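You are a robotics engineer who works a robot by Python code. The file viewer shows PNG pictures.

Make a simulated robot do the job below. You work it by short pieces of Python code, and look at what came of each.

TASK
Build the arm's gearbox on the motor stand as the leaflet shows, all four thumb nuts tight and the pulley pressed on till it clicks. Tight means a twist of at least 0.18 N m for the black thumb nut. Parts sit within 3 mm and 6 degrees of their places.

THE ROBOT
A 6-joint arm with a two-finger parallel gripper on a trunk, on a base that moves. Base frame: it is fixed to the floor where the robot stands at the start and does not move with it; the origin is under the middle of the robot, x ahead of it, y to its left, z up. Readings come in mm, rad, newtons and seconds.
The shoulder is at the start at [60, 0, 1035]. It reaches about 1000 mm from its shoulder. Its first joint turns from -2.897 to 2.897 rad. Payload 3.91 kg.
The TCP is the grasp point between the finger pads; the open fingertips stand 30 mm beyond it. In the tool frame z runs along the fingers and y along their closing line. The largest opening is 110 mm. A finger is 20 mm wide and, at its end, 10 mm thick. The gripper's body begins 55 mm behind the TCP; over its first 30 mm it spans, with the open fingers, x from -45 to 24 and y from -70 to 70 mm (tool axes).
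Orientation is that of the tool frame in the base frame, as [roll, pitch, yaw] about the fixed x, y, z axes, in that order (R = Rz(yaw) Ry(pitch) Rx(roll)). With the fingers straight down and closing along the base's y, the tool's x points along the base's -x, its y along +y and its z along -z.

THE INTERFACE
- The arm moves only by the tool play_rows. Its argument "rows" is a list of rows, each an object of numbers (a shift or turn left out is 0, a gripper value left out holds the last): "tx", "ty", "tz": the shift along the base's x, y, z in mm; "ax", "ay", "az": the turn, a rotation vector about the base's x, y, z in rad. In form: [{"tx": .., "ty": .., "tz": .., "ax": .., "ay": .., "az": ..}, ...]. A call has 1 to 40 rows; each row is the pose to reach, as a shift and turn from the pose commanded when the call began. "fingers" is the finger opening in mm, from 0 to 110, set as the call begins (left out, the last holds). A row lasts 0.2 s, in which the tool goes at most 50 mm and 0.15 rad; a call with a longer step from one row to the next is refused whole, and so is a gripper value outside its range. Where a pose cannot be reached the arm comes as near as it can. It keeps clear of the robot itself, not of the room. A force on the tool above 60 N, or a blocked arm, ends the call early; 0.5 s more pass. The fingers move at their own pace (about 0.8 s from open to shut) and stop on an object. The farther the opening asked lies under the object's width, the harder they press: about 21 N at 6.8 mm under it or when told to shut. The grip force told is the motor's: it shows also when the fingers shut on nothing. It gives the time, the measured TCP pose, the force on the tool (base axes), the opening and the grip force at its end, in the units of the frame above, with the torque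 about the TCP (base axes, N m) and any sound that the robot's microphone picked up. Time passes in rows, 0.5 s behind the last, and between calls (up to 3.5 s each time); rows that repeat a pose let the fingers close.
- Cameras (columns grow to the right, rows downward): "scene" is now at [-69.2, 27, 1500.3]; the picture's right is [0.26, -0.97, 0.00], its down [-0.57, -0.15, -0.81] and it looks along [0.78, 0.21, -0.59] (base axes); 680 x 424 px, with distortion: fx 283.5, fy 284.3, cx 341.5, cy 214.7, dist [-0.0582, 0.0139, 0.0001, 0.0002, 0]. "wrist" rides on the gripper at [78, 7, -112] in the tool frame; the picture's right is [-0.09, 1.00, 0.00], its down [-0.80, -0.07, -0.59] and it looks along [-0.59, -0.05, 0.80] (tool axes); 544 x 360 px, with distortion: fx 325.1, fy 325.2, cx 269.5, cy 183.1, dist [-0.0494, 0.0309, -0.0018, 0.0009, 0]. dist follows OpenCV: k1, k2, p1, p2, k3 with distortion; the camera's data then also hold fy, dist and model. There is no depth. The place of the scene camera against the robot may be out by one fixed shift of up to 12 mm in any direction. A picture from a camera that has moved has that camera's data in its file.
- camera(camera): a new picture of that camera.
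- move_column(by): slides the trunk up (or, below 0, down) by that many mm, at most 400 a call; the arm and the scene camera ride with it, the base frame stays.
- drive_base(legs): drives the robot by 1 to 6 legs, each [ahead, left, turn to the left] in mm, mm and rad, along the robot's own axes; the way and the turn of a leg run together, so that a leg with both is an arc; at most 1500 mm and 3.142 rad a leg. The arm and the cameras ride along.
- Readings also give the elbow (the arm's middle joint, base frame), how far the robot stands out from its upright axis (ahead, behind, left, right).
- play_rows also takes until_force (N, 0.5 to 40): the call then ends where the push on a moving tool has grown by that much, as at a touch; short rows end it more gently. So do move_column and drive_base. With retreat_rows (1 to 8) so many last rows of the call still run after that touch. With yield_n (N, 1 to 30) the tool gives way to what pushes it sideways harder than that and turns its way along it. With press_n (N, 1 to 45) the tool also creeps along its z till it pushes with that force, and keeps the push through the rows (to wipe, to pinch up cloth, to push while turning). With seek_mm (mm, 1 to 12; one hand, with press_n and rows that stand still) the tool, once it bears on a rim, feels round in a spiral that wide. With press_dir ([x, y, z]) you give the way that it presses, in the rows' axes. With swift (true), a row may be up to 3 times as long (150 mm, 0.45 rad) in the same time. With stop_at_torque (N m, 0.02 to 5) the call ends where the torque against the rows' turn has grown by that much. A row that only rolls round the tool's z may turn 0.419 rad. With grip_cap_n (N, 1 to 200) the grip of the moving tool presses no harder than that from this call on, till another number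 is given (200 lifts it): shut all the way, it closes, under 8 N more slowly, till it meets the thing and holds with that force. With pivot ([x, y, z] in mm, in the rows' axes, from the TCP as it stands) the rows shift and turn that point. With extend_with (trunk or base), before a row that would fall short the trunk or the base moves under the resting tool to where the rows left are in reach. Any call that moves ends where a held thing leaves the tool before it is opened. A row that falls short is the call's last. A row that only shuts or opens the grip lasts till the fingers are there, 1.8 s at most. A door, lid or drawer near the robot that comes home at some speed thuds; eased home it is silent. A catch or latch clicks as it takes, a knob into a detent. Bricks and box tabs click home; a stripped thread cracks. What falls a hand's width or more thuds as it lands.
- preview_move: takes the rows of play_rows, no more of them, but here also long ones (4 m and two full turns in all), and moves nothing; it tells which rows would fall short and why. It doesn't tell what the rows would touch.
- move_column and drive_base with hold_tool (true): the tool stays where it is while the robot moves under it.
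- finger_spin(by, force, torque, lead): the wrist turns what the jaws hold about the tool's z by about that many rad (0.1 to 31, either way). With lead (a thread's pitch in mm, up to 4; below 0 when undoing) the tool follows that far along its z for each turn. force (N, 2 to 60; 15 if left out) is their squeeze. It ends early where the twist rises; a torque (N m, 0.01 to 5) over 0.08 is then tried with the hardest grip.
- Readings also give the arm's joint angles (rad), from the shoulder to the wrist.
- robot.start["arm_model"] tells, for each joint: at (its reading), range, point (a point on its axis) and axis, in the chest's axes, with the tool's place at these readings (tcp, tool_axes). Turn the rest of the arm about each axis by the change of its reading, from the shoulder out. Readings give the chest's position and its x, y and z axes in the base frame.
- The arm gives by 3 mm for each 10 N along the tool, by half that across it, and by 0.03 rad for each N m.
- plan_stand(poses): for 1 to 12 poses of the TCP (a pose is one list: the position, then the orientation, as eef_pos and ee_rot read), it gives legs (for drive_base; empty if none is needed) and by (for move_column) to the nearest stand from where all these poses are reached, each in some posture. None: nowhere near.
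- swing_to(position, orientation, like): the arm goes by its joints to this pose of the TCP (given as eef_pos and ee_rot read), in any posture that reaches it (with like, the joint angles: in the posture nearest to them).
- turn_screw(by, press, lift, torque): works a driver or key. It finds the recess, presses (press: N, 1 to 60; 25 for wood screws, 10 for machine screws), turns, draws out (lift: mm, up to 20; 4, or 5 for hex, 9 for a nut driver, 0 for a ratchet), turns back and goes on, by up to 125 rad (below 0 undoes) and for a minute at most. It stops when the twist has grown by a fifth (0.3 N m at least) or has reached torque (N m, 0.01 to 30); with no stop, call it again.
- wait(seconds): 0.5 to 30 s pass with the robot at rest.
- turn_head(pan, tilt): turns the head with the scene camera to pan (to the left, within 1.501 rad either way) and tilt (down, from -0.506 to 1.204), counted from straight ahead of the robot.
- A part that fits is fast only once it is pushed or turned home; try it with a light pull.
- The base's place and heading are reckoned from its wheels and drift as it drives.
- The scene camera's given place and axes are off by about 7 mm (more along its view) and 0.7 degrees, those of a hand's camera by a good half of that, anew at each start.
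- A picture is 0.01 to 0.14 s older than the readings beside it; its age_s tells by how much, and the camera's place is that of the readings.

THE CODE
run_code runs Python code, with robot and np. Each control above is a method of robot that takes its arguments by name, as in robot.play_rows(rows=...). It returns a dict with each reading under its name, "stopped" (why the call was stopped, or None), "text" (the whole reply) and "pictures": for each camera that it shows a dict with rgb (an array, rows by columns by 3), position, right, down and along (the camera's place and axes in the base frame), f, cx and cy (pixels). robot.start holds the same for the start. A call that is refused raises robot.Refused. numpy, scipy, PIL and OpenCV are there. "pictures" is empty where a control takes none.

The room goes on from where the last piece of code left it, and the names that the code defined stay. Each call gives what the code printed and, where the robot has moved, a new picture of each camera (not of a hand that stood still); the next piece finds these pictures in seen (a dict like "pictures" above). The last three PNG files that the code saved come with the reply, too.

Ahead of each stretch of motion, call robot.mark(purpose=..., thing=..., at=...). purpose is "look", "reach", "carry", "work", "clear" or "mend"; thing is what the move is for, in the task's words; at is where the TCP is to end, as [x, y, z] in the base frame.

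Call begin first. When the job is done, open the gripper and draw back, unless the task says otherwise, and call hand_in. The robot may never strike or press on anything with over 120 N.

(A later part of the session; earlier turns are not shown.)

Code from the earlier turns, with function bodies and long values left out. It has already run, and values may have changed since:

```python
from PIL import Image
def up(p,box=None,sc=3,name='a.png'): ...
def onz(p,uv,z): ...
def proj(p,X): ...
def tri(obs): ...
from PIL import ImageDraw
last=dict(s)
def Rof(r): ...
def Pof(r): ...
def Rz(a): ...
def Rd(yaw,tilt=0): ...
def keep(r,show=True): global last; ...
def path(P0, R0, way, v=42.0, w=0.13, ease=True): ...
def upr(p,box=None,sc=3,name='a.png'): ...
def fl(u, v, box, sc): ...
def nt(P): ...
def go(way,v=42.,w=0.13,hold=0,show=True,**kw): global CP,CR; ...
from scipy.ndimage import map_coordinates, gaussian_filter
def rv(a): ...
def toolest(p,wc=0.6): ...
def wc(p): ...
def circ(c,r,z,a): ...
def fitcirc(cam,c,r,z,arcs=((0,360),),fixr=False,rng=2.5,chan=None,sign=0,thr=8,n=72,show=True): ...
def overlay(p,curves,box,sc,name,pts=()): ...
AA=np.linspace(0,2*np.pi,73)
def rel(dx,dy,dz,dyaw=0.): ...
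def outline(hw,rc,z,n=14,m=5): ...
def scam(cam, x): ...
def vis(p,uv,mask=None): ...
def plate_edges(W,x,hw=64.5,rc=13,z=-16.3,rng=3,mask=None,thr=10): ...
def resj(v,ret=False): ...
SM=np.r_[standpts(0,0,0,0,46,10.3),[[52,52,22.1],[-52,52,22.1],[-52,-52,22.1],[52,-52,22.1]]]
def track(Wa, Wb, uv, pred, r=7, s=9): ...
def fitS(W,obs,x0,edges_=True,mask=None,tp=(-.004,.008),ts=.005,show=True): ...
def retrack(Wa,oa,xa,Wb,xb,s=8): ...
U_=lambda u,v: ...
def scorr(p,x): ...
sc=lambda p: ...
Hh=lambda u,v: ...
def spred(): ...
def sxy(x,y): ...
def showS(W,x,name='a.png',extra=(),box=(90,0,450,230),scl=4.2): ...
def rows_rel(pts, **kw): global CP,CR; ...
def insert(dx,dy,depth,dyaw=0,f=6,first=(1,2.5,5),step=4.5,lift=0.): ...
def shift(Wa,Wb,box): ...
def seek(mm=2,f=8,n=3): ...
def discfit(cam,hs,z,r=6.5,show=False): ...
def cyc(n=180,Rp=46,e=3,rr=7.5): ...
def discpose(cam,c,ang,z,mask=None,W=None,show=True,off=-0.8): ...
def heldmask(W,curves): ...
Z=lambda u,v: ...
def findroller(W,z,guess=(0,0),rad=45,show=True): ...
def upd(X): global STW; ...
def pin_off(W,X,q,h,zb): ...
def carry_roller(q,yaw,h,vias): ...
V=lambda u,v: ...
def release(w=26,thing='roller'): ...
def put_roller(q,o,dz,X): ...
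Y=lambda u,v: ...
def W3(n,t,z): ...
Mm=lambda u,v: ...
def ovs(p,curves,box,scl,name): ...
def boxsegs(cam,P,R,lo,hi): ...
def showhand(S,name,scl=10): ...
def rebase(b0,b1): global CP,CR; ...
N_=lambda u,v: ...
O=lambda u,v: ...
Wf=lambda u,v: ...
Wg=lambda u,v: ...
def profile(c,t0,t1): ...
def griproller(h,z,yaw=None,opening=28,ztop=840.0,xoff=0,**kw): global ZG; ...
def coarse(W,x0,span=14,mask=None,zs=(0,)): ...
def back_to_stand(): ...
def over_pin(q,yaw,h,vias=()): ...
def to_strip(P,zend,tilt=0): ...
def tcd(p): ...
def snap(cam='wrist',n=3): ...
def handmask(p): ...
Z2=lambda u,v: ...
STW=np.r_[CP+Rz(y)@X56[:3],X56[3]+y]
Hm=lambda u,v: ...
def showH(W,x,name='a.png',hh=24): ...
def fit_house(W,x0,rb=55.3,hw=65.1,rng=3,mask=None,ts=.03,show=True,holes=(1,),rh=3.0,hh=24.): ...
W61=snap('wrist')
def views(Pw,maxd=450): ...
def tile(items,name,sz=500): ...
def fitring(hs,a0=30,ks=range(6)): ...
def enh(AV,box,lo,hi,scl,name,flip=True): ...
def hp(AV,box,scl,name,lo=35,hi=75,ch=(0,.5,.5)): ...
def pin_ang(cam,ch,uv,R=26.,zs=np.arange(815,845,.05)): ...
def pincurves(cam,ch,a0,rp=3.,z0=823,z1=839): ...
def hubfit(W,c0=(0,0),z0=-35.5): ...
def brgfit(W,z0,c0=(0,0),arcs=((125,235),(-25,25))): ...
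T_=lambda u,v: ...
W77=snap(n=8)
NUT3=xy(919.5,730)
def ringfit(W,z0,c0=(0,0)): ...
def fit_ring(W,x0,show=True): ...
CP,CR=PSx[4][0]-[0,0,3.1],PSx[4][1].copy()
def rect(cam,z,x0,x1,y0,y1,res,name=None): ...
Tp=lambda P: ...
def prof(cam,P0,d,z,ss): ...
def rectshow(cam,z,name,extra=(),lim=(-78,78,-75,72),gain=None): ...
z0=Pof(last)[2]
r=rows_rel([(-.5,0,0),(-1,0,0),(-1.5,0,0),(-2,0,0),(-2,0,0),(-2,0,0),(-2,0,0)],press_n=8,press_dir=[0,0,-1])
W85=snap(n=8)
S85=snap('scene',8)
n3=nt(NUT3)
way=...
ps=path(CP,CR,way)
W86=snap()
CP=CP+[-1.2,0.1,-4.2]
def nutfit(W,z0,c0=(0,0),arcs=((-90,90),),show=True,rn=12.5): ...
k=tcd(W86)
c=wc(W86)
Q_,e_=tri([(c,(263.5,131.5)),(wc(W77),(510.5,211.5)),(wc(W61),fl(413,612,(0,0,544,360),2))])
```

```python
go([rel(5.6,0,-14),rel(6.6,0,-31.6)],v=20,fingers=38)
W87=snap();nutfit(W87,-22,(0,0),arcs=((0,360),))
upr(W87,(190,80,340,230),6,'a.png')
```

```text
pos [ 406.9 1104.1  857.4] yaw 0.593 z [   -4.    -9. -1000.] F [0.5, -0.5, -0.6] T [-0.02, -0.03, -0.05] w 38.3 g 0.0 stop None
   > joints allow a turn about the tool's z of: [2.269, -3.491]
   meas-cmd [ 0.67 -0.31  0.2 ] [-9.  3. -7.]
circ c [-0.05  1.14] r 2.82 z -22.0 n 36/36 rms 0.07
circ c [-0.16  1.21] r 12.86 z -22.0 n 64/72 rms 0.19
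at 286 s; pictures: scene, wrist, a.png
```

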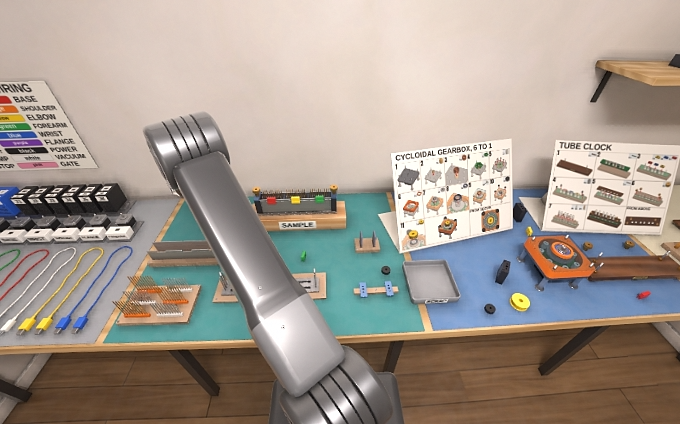

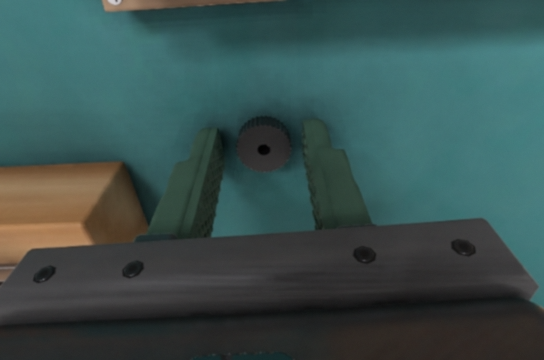

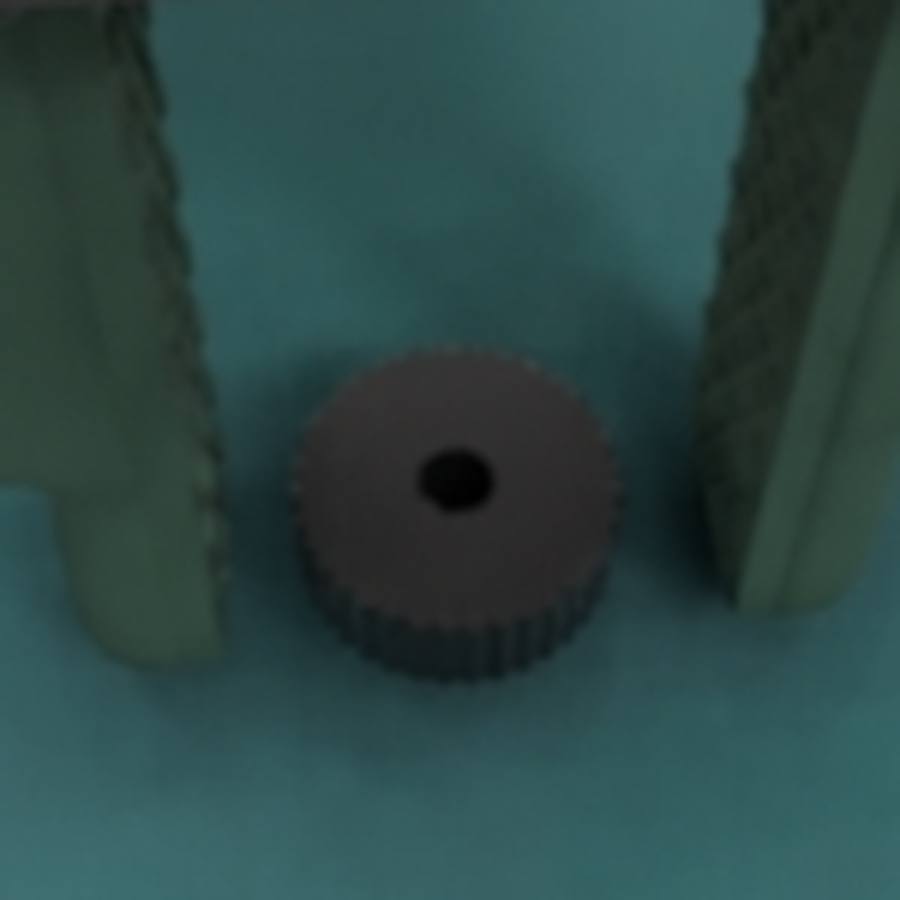

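```python
go([rel(0,0,0)],fingers=0)
assert 23<last['width']<28
W88=snap();ch_,rh,cc,rr=nutfit(W88,-22,(0,0),arcs=((-40,40),(140,220)))
yw=.55
def stud(i): return sxy(*SM[i][:2])
Pt=np.r_[stud(9)-(Rz(yw)@np.r_[ch_,0])[:2],STW[2]+22.1+34+4];print(Pt)
robot.mark(purpose='carry',thing='black thumb nut',at=(Pt-[0,0,5]).tolist())
way=[(CP+[0,0,50],CR),(W3(890,710,965),Rd(.6)),(W3(810,570,995),Rd(.58)),(W3(745,220,1005),Rd(.56)),(W3(762,-100,995),Rd(.55)),(Pt+[0,0,20],Rd(yw)),(Pt,Rd(yw))]
go(way)
W89=snap(n=6);upr(W89,None,2.6,'a.png')
```

```text
pos [ 407.4 1104.5  857.1] yaw 0.593 z [   -4.    -9. -1000.] F [0.1, 0.5, 0.1] T [0.0, 0.01, 0.0] w 25.1 g 20.9 stop None
   > mean force: [0.02, -0.08, -0.17]
   > joints allow a turn about the tool's z of: [2.269, -3.491]
   meas-cmd [ 1.17  0.09 -0.1 ] [-9.  3. -7.]
circ c [-0.53  0.02] r 2.79 z -22.0 n 36/36 rms 0.07
circ c [-0.67  0.12] r 12.87 z -22.0 n 27/32 rms 0.15
[764.24 240.57 958.11]
pos [765.9 241.7 959.2] yaw 0.552 z [   -2.    -2. -1000.] F [0.0, -0.2, 0.2] T [0.0, -0.01, 0.01] w 25.1 g 21.3 stop None
   > joints allow a turn about the tool's z of: [3.84, -2.094]
   meas-cmd [1.66 1.13 1.09] [-2.  2.  2.]
at 294 s; pictures: scene, wrist, a.png
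```

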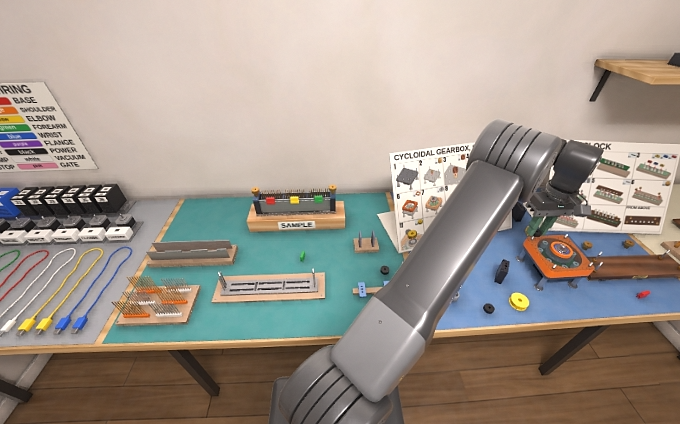

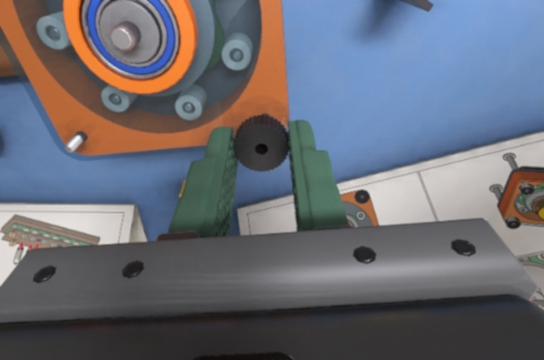

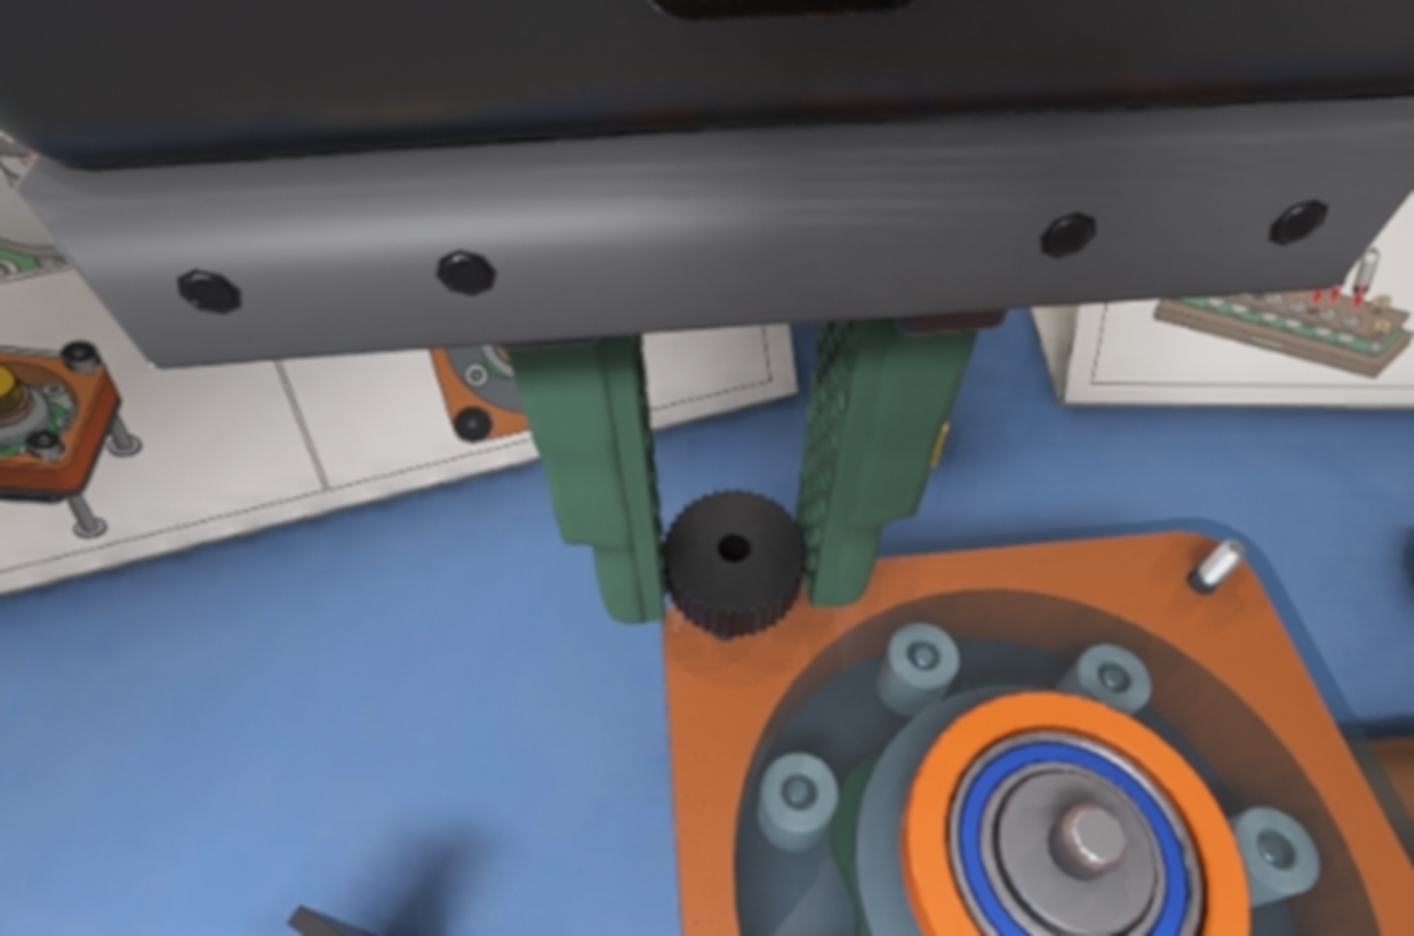

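```python
if len(SM)==12: SM=np.r_[SM,[[0,0,33.4]]]
bx=(0,0,544,360);s_=2.6
obs={3:fl(798,792,bx,s_),2:fl(923,655,bx,s_),1:fl(1113,676,bx,s_),0:fl(1274,850,bx,s_),8:fl(1233,549,bx,s_),12:fl(1098,836,bx,s_)}
X=fitS(W89,obs,spred(),edges_=False)
def studoff(W,X,i,zt=-22.):
    ch_,rh,cc,rr=nutfit(W,zt,(-.5,0),arcs=((-40,40),),show=False)
    R_=rv([X[4],X[5],0])@Rz(X[3]);p=X[:3]+R_@SM[i];print('nut',ch_,'stud tip',p,'offset',p[:2]-ch_);return p[:2]-ch_,p[2]
o_,z_=studoff(W89,X,9)
XHo=fit_house(W89,np.r_[X[:2],X[2]+7.9,X[3]],holes=(0,),mask=heldmask(W89,[circ([0,0],14,-22,AA),circ([0,0],14,-34,AA)]))
c=scam(tcd(W89),X)
overlay(W89,[proj(c,circ(SM[9],3,7.9,AA)),proj(c,circ(SM[9],2.5,22.1,AA))],(40,0,330,190),5,'a.png',pts=proj(c,SM))
```

```text
stand [-53.41 -51.15 -60.29] mrad [-1564.2   -16.3     3.7] pts [ 0.4  0.1 -0.1 -0.8 -0.1 -0.5  0.4  0.  -0.1  0.3 -0.2  0.2] edges 0
nut [-0.55  0.04] stud tip [ -1.67   1.54 -39.23] offset [-1.12  1.49]
housing [-53.19 -50.76 -52.44] mrad [-1566.6    -3.7    -1. ] [(0, 2, 0.41, 0.41), (1, 42, 0.07, 0.09), (2, 13, -0.09, 0.19), (3, 27, -0.02, 0.11)] sd [0.18 0.07 0.24 2.25 3.68 3.35]
at 294 s; pictures: a.png
```

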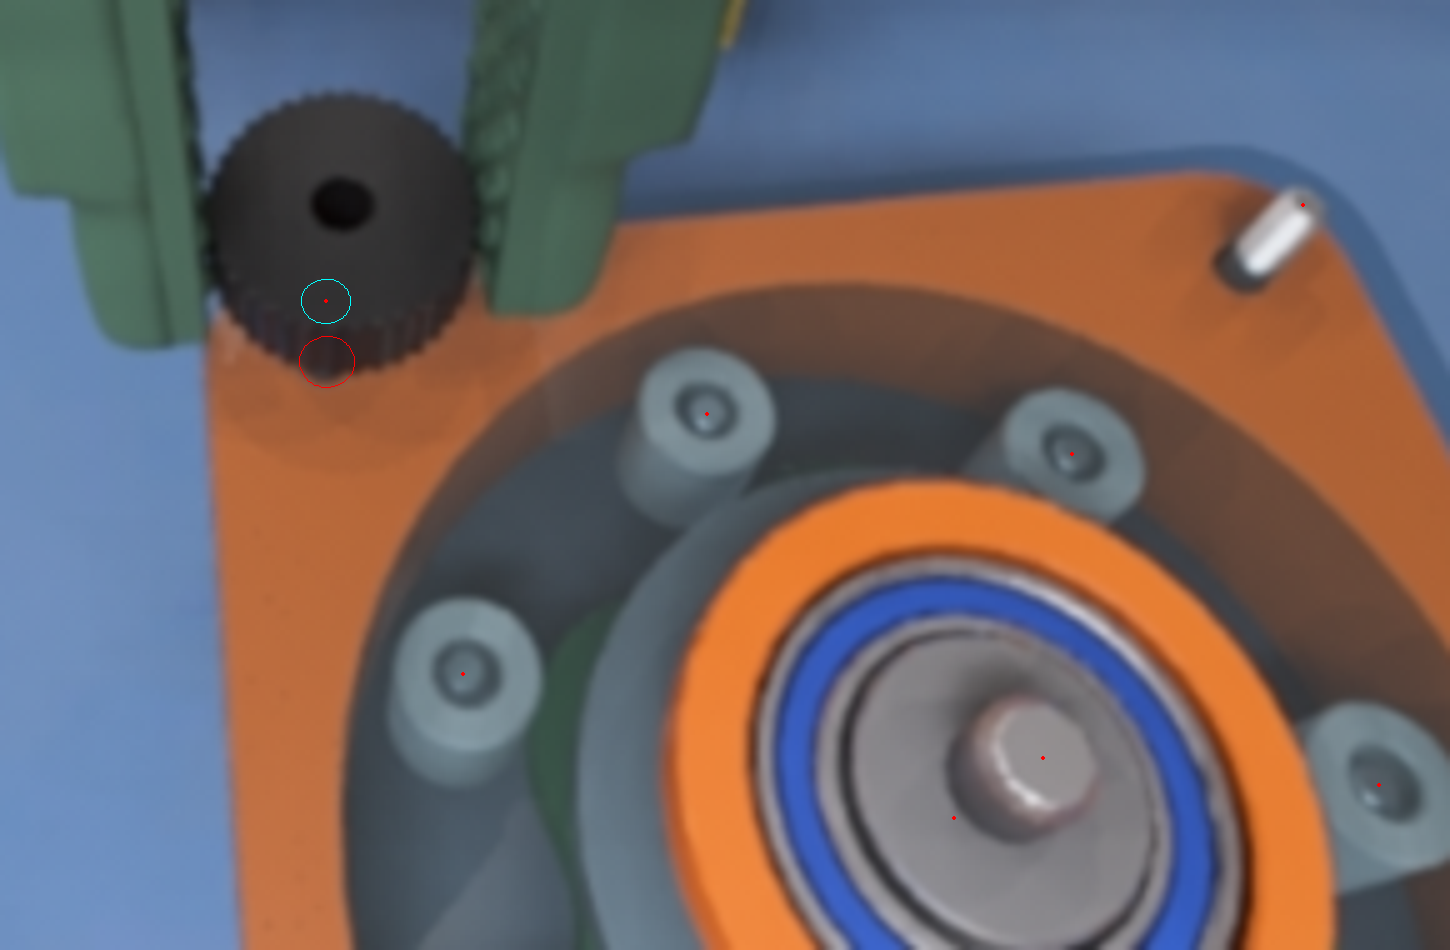

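```python
CP=CP+[1.1,0,.5]
r=insert(-1.05,0.95,12,f=4,first=(1.5,3,4.5,6),step=1.5)
W90=snap(n=6);upr(W90,(40,0,330,190),5,'a.png')
```

```text
pos [762.8 241.3 956.5] yaw 0.552 z [   -2.    -2. -1000.] F [-0.2, -0.4, 0.3] T [0.01, 0.0, 0.01] w 25.1 g 20.9 stop stopped in row 7: the force on the tool changed by as much as was asked; the commanded pose now lies on the row's line, as far along as the tool got
   > joints allow a turn about the tool's z of: [3.84, -2.094]
   > stopped in row 7: the force on the tool changed by as much as was asked; the commanded pose now lies on the row's line, as far along as the tool got
down 2.1 of 12.0
at 296 s; pictures: scene, wrist, a.png
```

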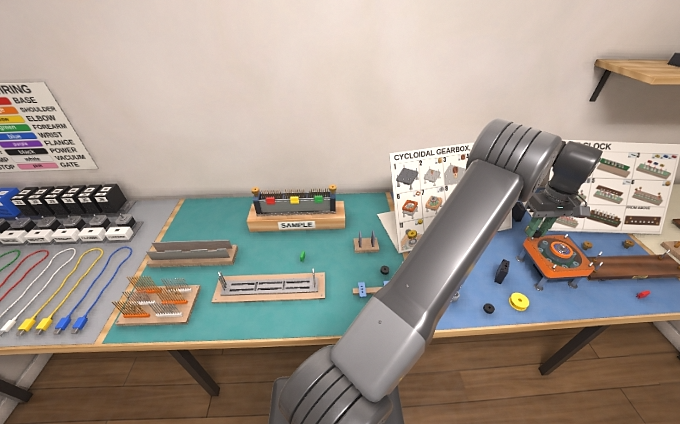

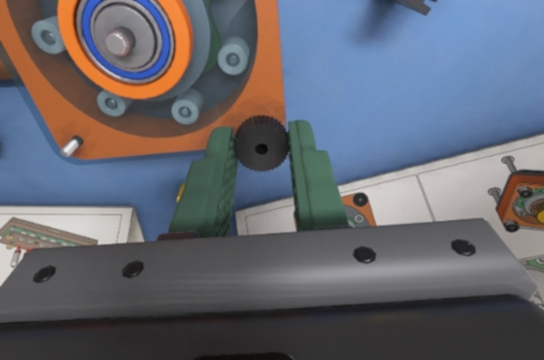

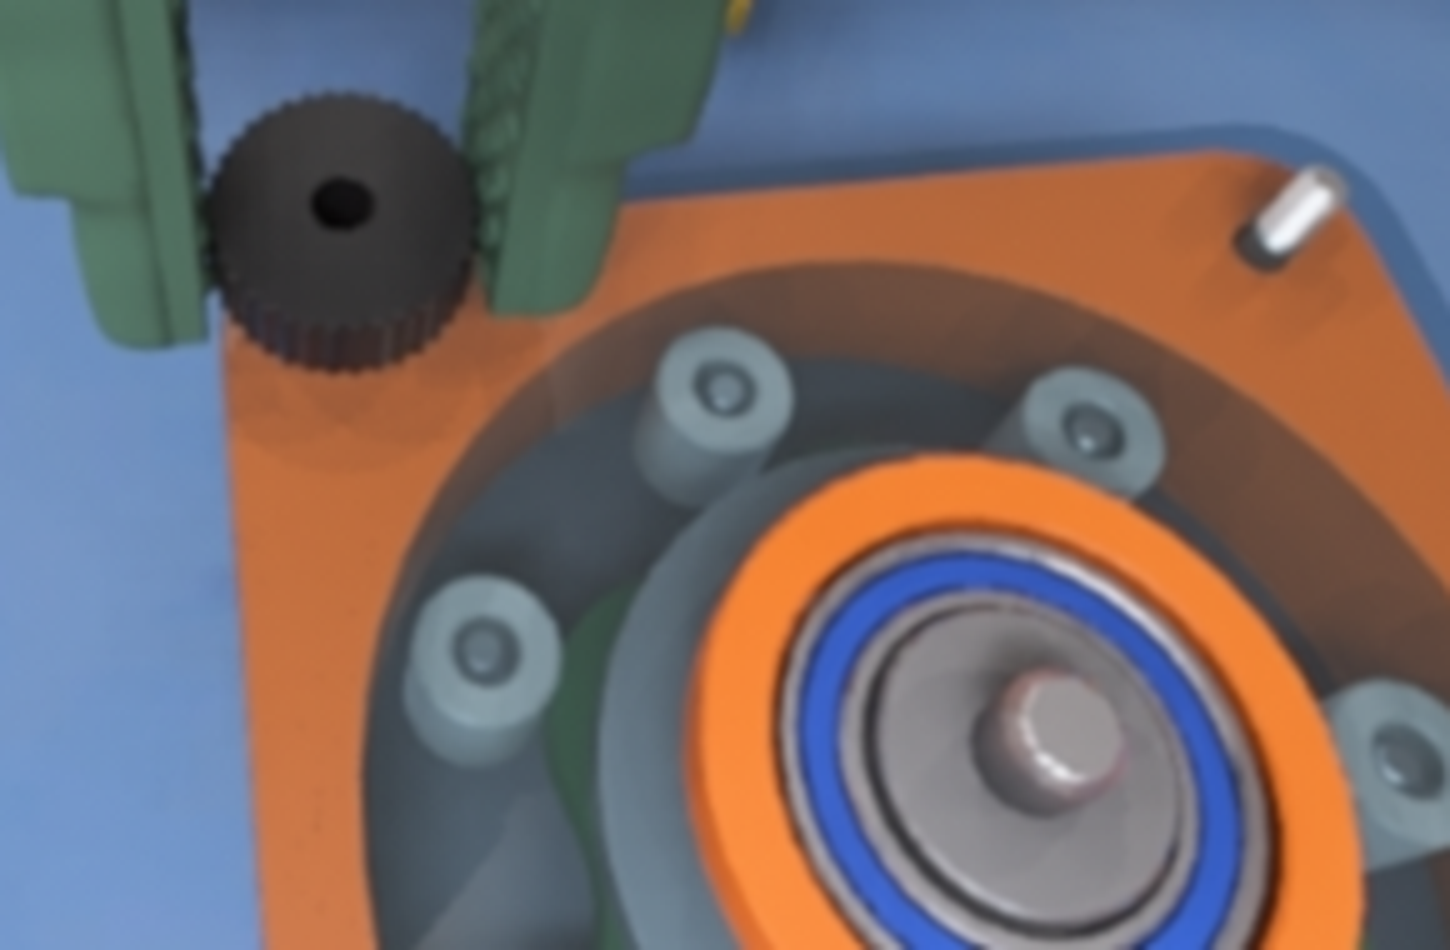

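```python
bx=(40,0,330,190);s_=5
obs={3:fl(484,652,bx,s_),2:fl(725,390,bx,s_),1:fl(1093,432,bx,s_),0:fl(1404,761,bx,s_),8:fl(1324,185,bx,s_),12:fl(1069,727,bx,s_)}
X=fitS(W90,obs,spred(),edges_=False,ts=.003,tp=(-.004,.002))
o_,z_=studoff(W90,X,9)
XHo=fit_house(W90,np.r_[X[:2],X[2]+7.9,X[3]],holes=(0,),mask=heldmask(W90,[circ([0,0],14,-22,AA),circ([0,0],14,-34,AA)]),ts=.004)
print(XHo[:2]+(Rz(XHo[3])@SM[9])[:2])
S90=snap('scene',10);up(S90,(510,205,570,255),20,'a.png')
```

```text
stand [-51.81 -53.35 -58.55] mrad [-1566.2   -15.3     4. ] pts [ 0.1  0.5 -0.2 -0.4  0.2  0.   0.4 -0.2 -0.   0.5 -0.4 -0.1] edges 0
nut [-0.53  0.05] stud tip [  0.04  -0.78 -37.46] offset [ 0.57 -0.83]
housing [-51.89 -52.5  -50.  ] mrad [-1567.2    -3.5    -0. ] [(0, 3, -0.05, 0.06), (1, 29, 0.07, 0.09), (2, 13, -0.1, 0.23), (3, 28, -0.03, 0.12)] sd [0.22 0.07 0.24 2.54 2.71 3.55]
[-0.07 -0.31]
at 296 s; pictures: a.png
```

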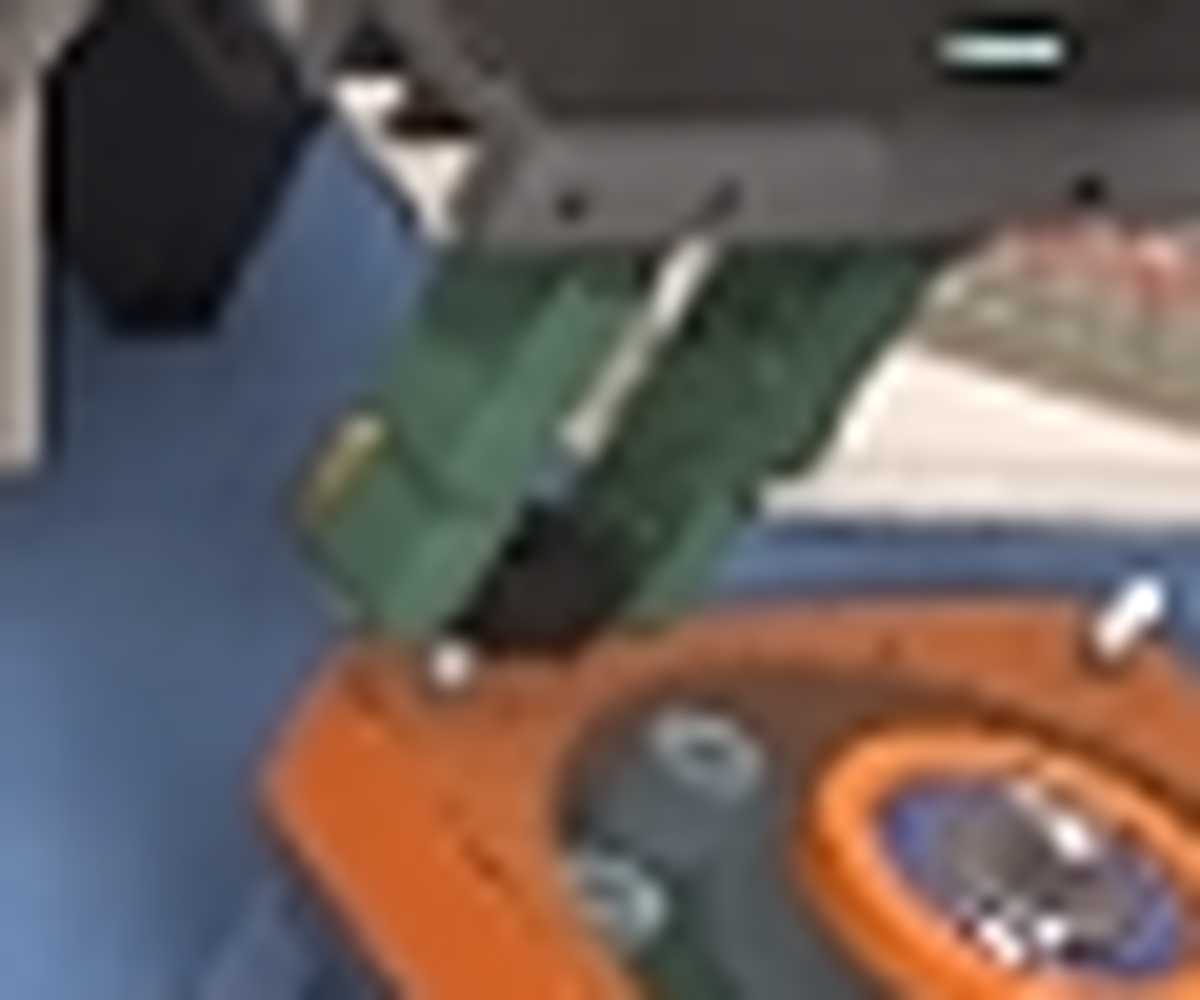

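```python
robot.mark(purpose='work',thing='black thumb nut',at=(CP-[0,0,2]).tolist())
CPb=CP.copy()
r=seek(2,8)
W91=snap(n=6);upr(W91,(40,0,330,190),5,'a.png')
```

```text
pos [765.5 241.2 950.8] yaw 0.551 z [   -8.    -6. -1000.] F [-0.7, 0.0, 0.2] T [0.01, -0.06, -0.02] w 25.1 g 21.3 stop stopped in row 3: it sank and bears again, or is held from two sides; the commanded pose is now the measured one
   > mean force: [-0.16, -0.26, 6.35]
   > joints allow a turn about the tool's z of: [3.84, -2.094]
   > the tool went since the first touch: [2.0, 0.0, -5.1]
   > stopped in row 3: it sank and bears again, or is held from two sides; the commanded pose is now the measured one
sank 5.7 t 299.6
at 300 s; pictures: scene, wrist, a.png
```

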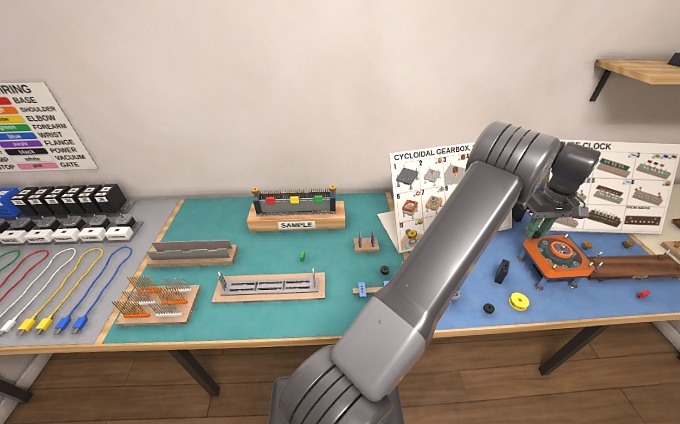

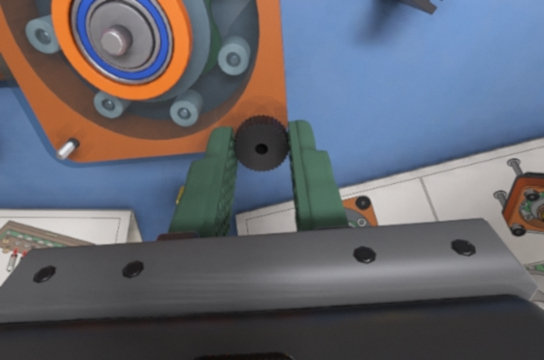

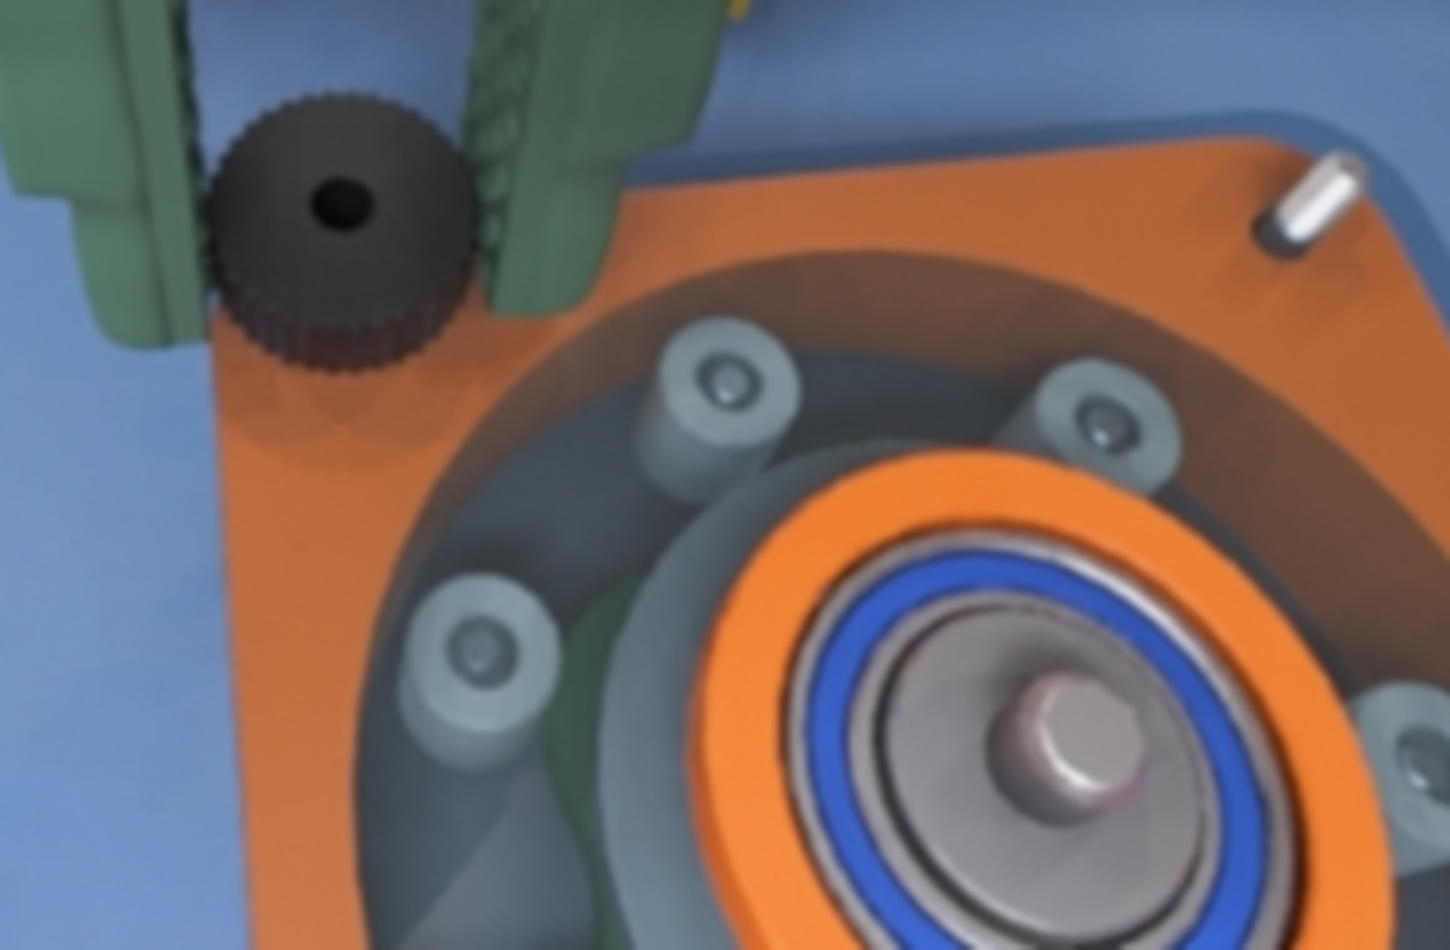

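```python
bx=(40,0,330,190);s_=5
obs={3:fl(479,651,bx,s_),2:fl(730,381,bx,s_),1:fl(1106,424,bx,s_),0:fl(1428,766,bx,s_),8:fl(1346,169,bx,s_),12:fl(1090,731,bx,s_)}
X=fitS(W91,obs,spred(),edges_=False,ts=.003,tp=(-.004,.002))
o_,z_=studoff(W91,X,9)
XHo=fit_house(W91,np.r_[X[:2],X[2]+7.9,X[3]],holes=(0,),mask=heldmask(W91,[circ([0,0],14,-22,AA),circ([0,0],14,-34,AA)]),ts=.004)
print(XHo[:2]+(Rz(XHo[3])@SM[9])[:2])
assert np.linalg.norm(o_)<1
r=robot.finger_spin(by=31,force=15,torque=0.27,lead=0.8);keep(r);CP,CR=Pof(r),Rof(r)
W92=snap(n=6);upr(W92,None,2.6,'a.png')
```

```text
stand [-53.16 -52.17 -53.14] mrad [-1566.3   -11.      1.9] pts [ 0.   0.6  0.2 -0.5  0.1 -0.2  0.1 -0.  -0.1  0.1 -0.3 -0. ] edges 0
nut [-0.56  0.06] stud tip [ -1.35   0.3  -31.72] offset [-0.79  0.25]
housing [-53.06 -51.71 -45.4 ] mrad [-1567.8    -4.6    -3.8] [(0, 3, 0.26, 0.26), (1, 39, 0.02, 0.05), (2, 14, -0.18, 0.32), (3, 27, -0.08, 0.15)] sd [0.16 0.06 0.21 1.99 2.78 3.34]
[-1.21  0.45]
pos [764.6 240.5 948.5] yaw -2.944 z [  -11.    -7. -1000.] F [-0.9, 0.5, -0.6] T [-0.02, -0.02, 0.0] w 40.0 g 0.0 stop None
   > mean force: [0.13, -0.23, -0.02]
   > fingers rolled: 19.199
   > strokes: 7
at 360 s; pictures: scene, wrist, a.png
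```

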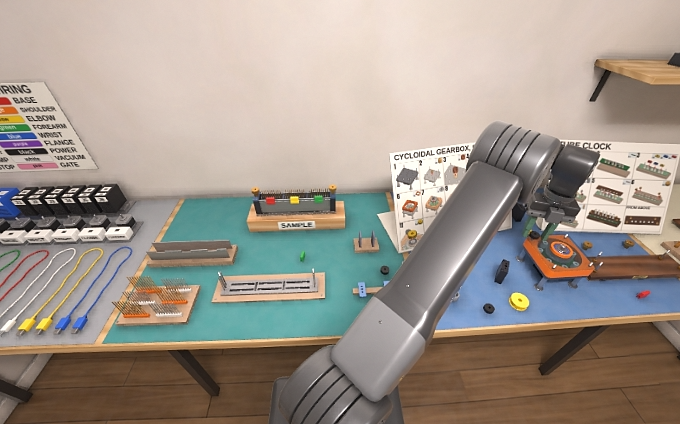

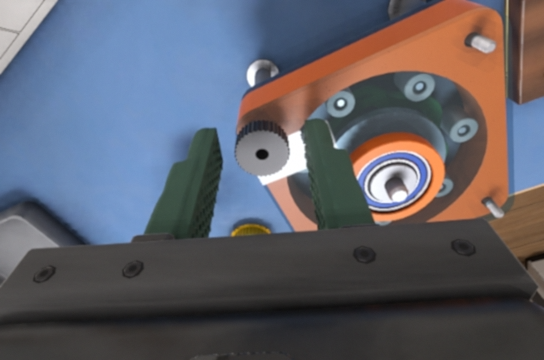

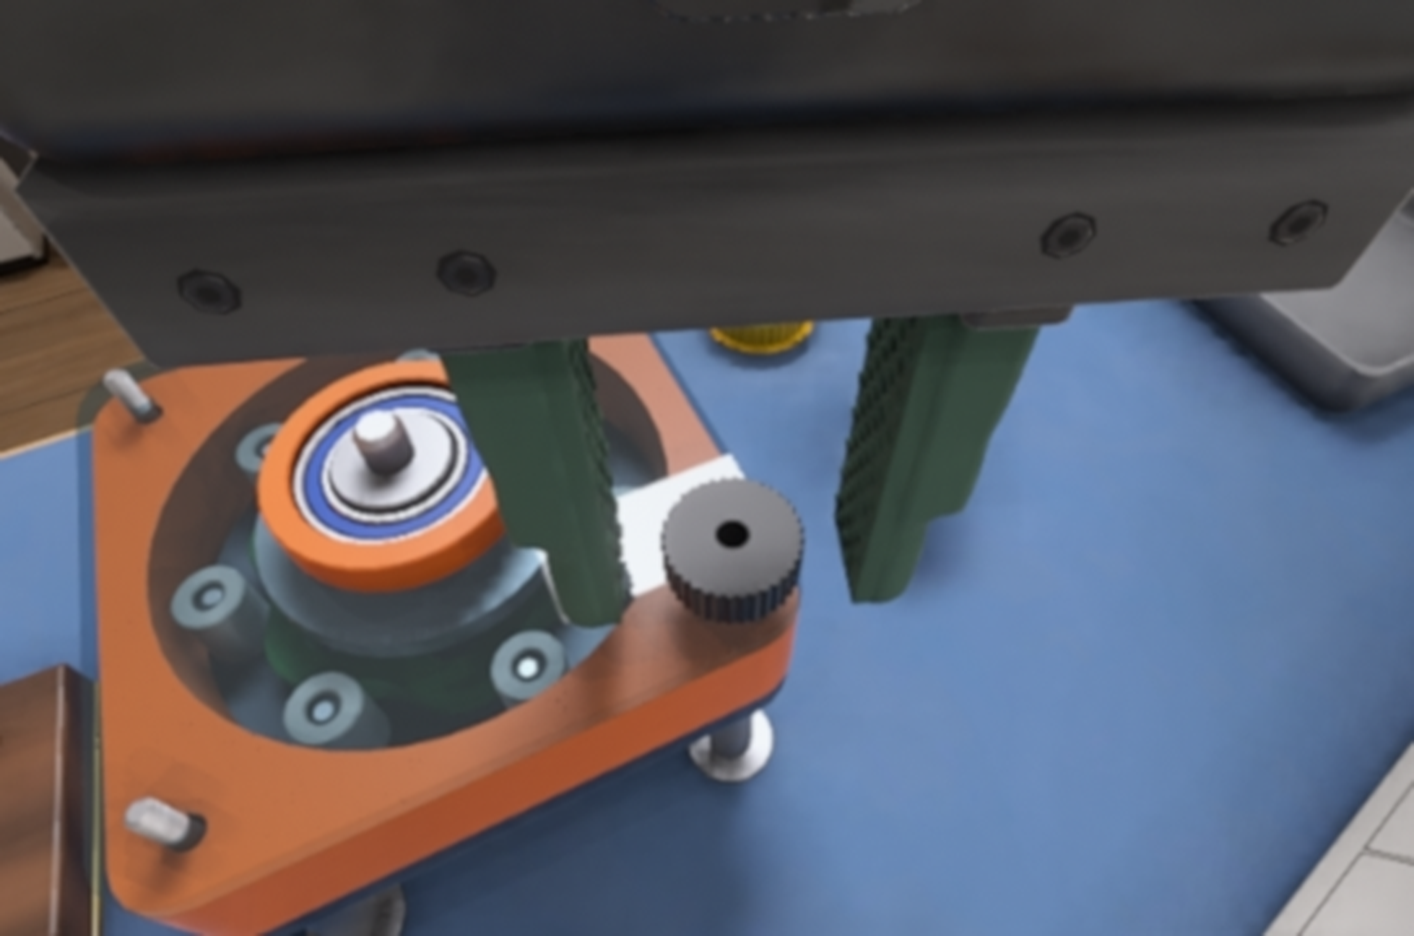

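```python
print(last['text'])
bx=(0,0,544,360);s_=2.6
obs={2:fl(528,667,bx,s_),1:fl(323,709,bx,s_),0:fl(211,595,bx,s_),8:fl(138,816,bx,s_),11:fl(115,377,bx,s_),12:fl(377,425,bx,s_)}
x0=spred();X=fitS(W92,obs,x0,edges_=False)
R_=rv([X[4],X[5],0])@Rz(X[3]);print('stud',X[:3]+R_@SM[9])
for z_ in(-19,-21,-23): nutfit(W92,z_,(0,0),arcs=((-70,70),))
k=tcd(W92)
for z_ in(-19,-21,-23): fitcirc(k,nutfit(W92,z_,show=False)[0],12.85,z_,chan=(1,1,1),sign=-1,arcs=((110,250),))
```

```text
time: 359.9
eef_pos: [764.6, 240.5, 948.5]
ee_rot: [3.137, 0.012, 0.198]
wrist_force: [-0.9, 0.5, -0.6]
mean force: [0.13, -0.23, -0.02]
torque: [-0.02, -0.02, 0.0]
width: 40.0
finger_force: 0.0
joint angles: [0.853, 1.114, 0.0, 0.644, -0.01, 1.393, 2.644]
elbow: [452.5, 408.4, 1271.6]
trunk travel left (down, up): [-450.0, 90.0]
robot x, y, heading: [52.8, 483.7, 0.551]
stands out: [579.0, 280.0, 280.0, 639.0]
chest position: [57.9, 482.8, 1035.2]
chest axes: [[0.8518, 0.5239, -0.0012], [-0.5239, 0.8518, 0.002], [0.0021, -0.0011, 1.0]]
head pan, tilt: [-0.051, 0.719]
fingers rolled: 19.199
strokes: 7
stand [ 30.04  66.9  -50.59] mrad [1926.5   -4.1   10.3] pts [ 0.1 -1.1 -0.1 -1.1 -0.4 -0.7 -0.2  1.2  0.1  1.1  0.8  0.3] edges 0
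stud [ -0.36   0.14 -27.9 ]
circ c [0.53 0.29] r 2.83 z -19.0 n 36/36 rms 0.06
circ c [-1.75  2.64] r 15.60 z -19.0 n 12/28 rms 0.23
circ c [1.75 0.14] r 2.88 z -21.0 n 36/36 rms 0.06
circ c [-0.58  2.53] r 15.86 z -21.0 n 12/28 rms 0.24
circ c [ 2.96 -0.02] r 2.92 z -23.0 n 36/36 rms 0.06
circ c [0.36 2.7 ] r 16.46 z -23.0 n 12/28 rms 0.23
circ c [0.65 0.38] r 12.42 z -19.0 n 28/28 rms 0.09
circ c [1.87 0.23] r 12.61 z -21.0 n 28/28 rms 0.09
circ c [3.08 0.07] r 12.80 z -23.0 n 28/28 rms 0.09
at 360 s; pictures: none, as the robot has not moved
```

```python
ims=[robot.camera(camera='wrist')['pictures']['wrist']['rgb'].astype(float) for i in range(10)]
W92['rgb']=np.mean(ims,0).round().astype(np.uint8)
XHo=fit_house(W92,np.r_[X[:2],X[2]+7.9,X[3]],holes=(0,),mask=heldmask(W92,[circ([0,0],14,-18,AA),circ([0,0],14,-34,AA)]),ts=.01)
RH=rv([XHo[4],XHo[5],0])@Rz(XHo[3]);print(XHo[:3]+RH@(SM[9]-[-.6,0,7.9]))
def nutcurves(W,c,zt,h=10):
    k=tcd(W);return [proj(k,circ(c,12.85,zt,AA)),proj(k,circ(c,2.8,zt,AA)),proj(k,circ(c,12.85,zt-h,AA[len(AA)//4:3*len(AA)//4]))]
overlay(W91,nutcurves(W91,(-.56,.06),-22),(225,105,300,185),10,'a.png')
overlay(W92,nutcurves(W92,(0,.35),-18),(225,105,300,185),10,'b.png')
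S92=snap('scene',10);up(S92,(510,205,570,255),20,'c.png')
```

```text
housing [ 30.42  66.43 -42.61] mrad [1931.8   -6.5   16.4] [(0, 21, -0.02, 0.21), (1, 36, 0.05, 0.06), (2, 11, -0.06, 0.28), (3, 13, 0.2, 0.33), (4, 26, -0.08, 0.09)] sd [0.03 0.06 0.1  0.97 1.54 1.91]
[  0.16   0.08 -27.48]
at 360 s; pictures: a.png, b.png, c.png
```

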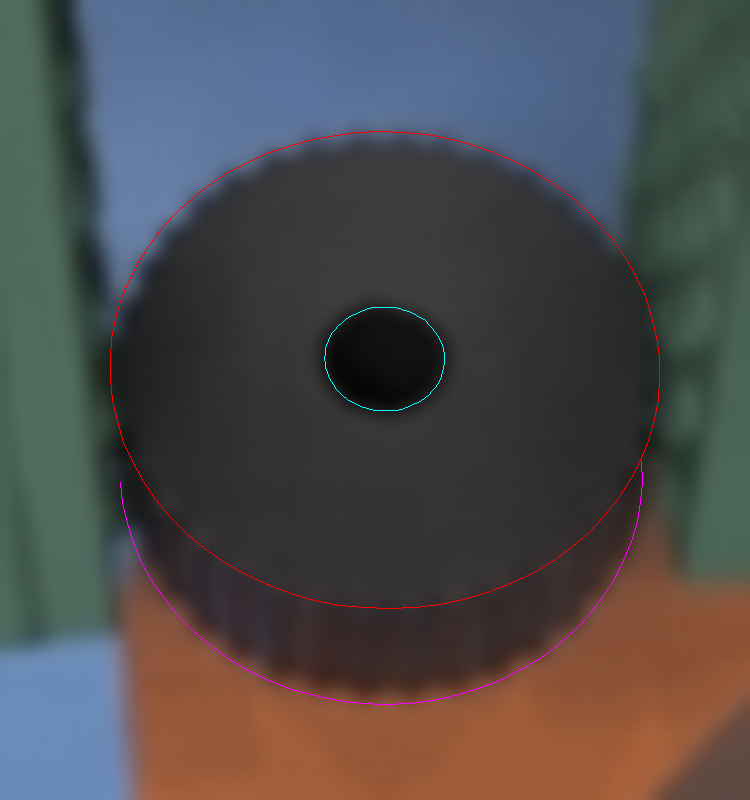

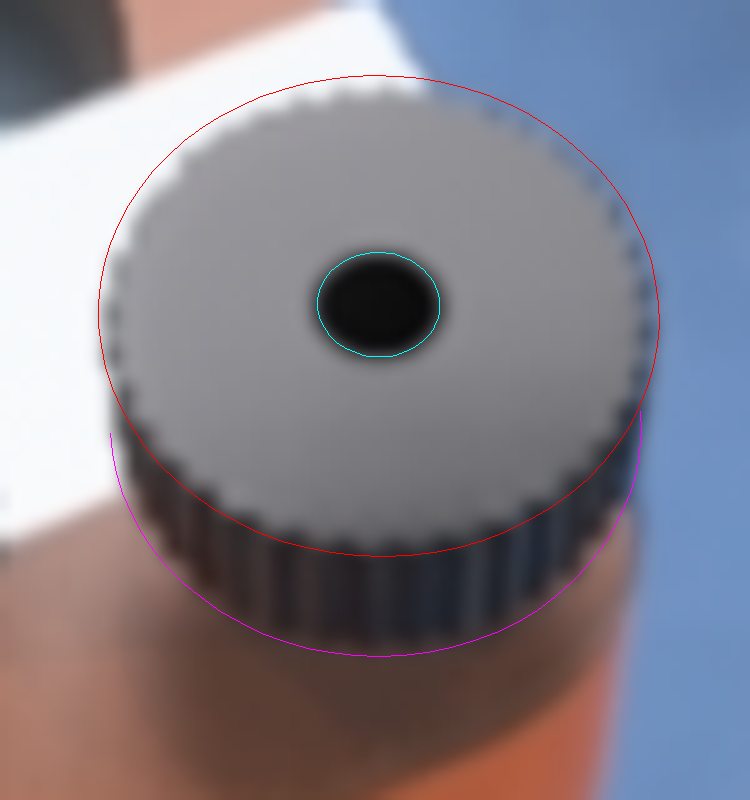

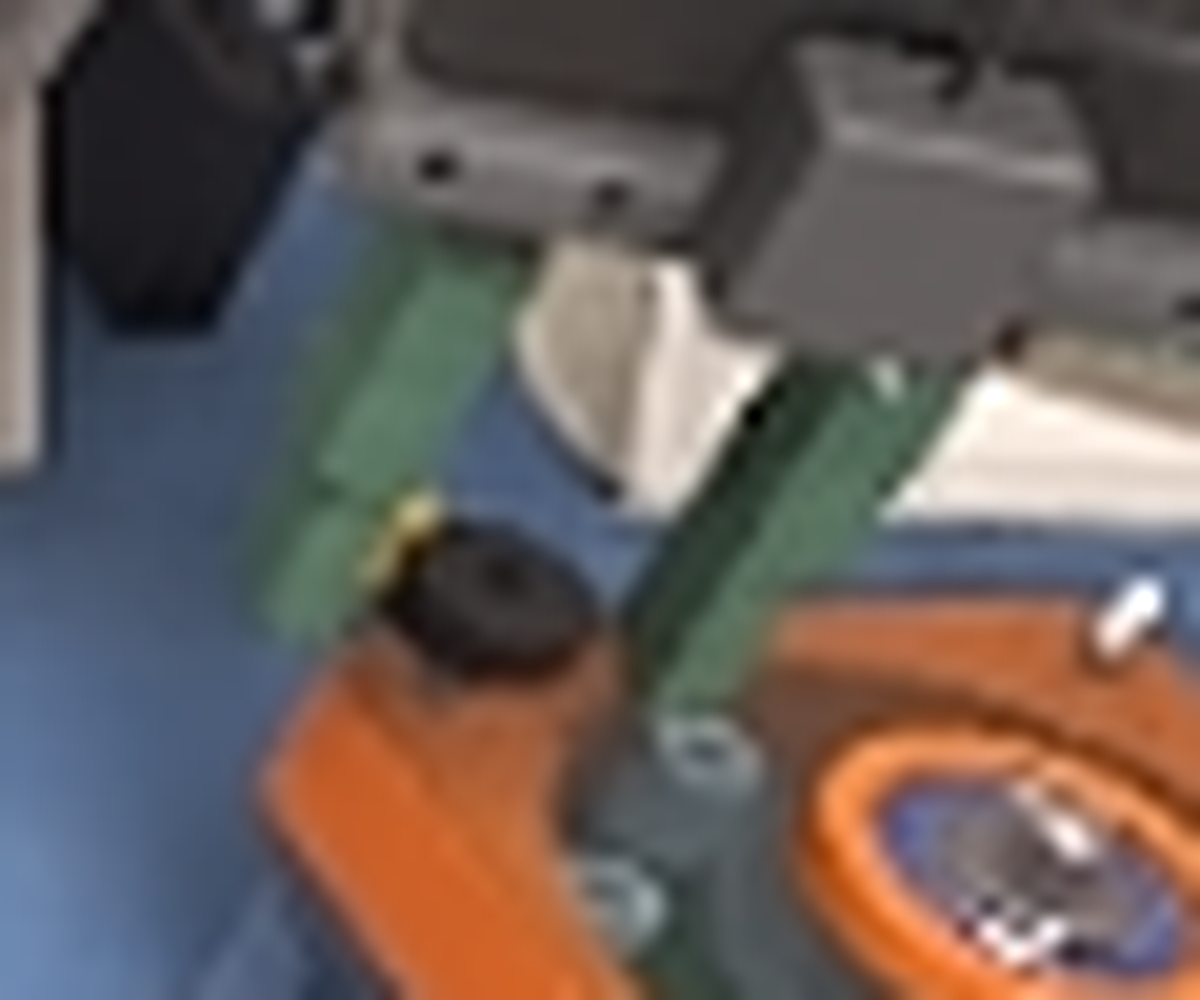

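```python
ims=[robot.camera(camera='scene')['pictures']['scene']['rgb'].astype(float) for i in range(20)]
AS=np.mean(ims,0);cs=sc(S92)
Wp=lambda q:STW[:3]+Rz(STW[3])@np.array(q,float)
def blob(A,uv,rad,sign=1):
    g=A.sum(2)*sign;u,v_=uv
    for it in range(4):
        yy,xx=np.mgrid[int(v_)-5:int(v_)+7,int(u)-5:int(u)+7];w=np.hypot(xx-u,yy-v_)<rad;gg=g[yy,xx];ww=np.clip(gg-np.median(gg[w]),0,None)*w
        u,v_=(ww*xx).sum()/ww.sum(),(ww*yy).sum()/ww.sum()
    return np.array([u,v_])
for i in(8,10,11):
    pr=proj(cs,Wp([*SM[i][:2],17.5]));b_=blob(AS,pr,4.5);print(i,pr,b_,b_-pr)
off=np.mean([blob(AS,proj(cs,Wp([*SM[i][:2],17.5])),4.5)-proj(cs,Wp([*SM[i][:2],17.5])) for i in(8,10,11)],0)
im=np.clip(AS*2.5,0,255).astype(np.uint8)
pts=[proj(cs,Wp([-52,52,z_]))+off for z_ in(26,29,32,35)]
T=Image.fromarray(im).crop((524,225,546,245)).resize((880,800),Image.BICUBIC);d=ImageDraw.Draw(T)
for z_,col in((26,(255,0,0)),(32,(0,255,0))):
    uv=proj(cs,np.array([Wp(q) for q in circ([-52,52],12.7,z_,AA)]))+off;d.line([((u-524+.5)*40,(w-225+.5)*40) for u,w in uv],fill=col)
for u,w in pts: d.ellipse([(u-524+.5)*40-3,(w-225+.5)*40-3,(u-524+.5)*40+3,(w-225+.5)*40+3],fill=(255,255,0))
T.save('a.png')
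```

```text
8 [566.56 235.44] [566.22 234.6 ] [-0.34 -0.84]
10 [555.56 265.61] [554.28 265.92] [-1.28  0.31]
11 [591.63 263.3 ] [590.65 263.88] [-0.98  0.58]
at 360 s; pictures: a.png
```

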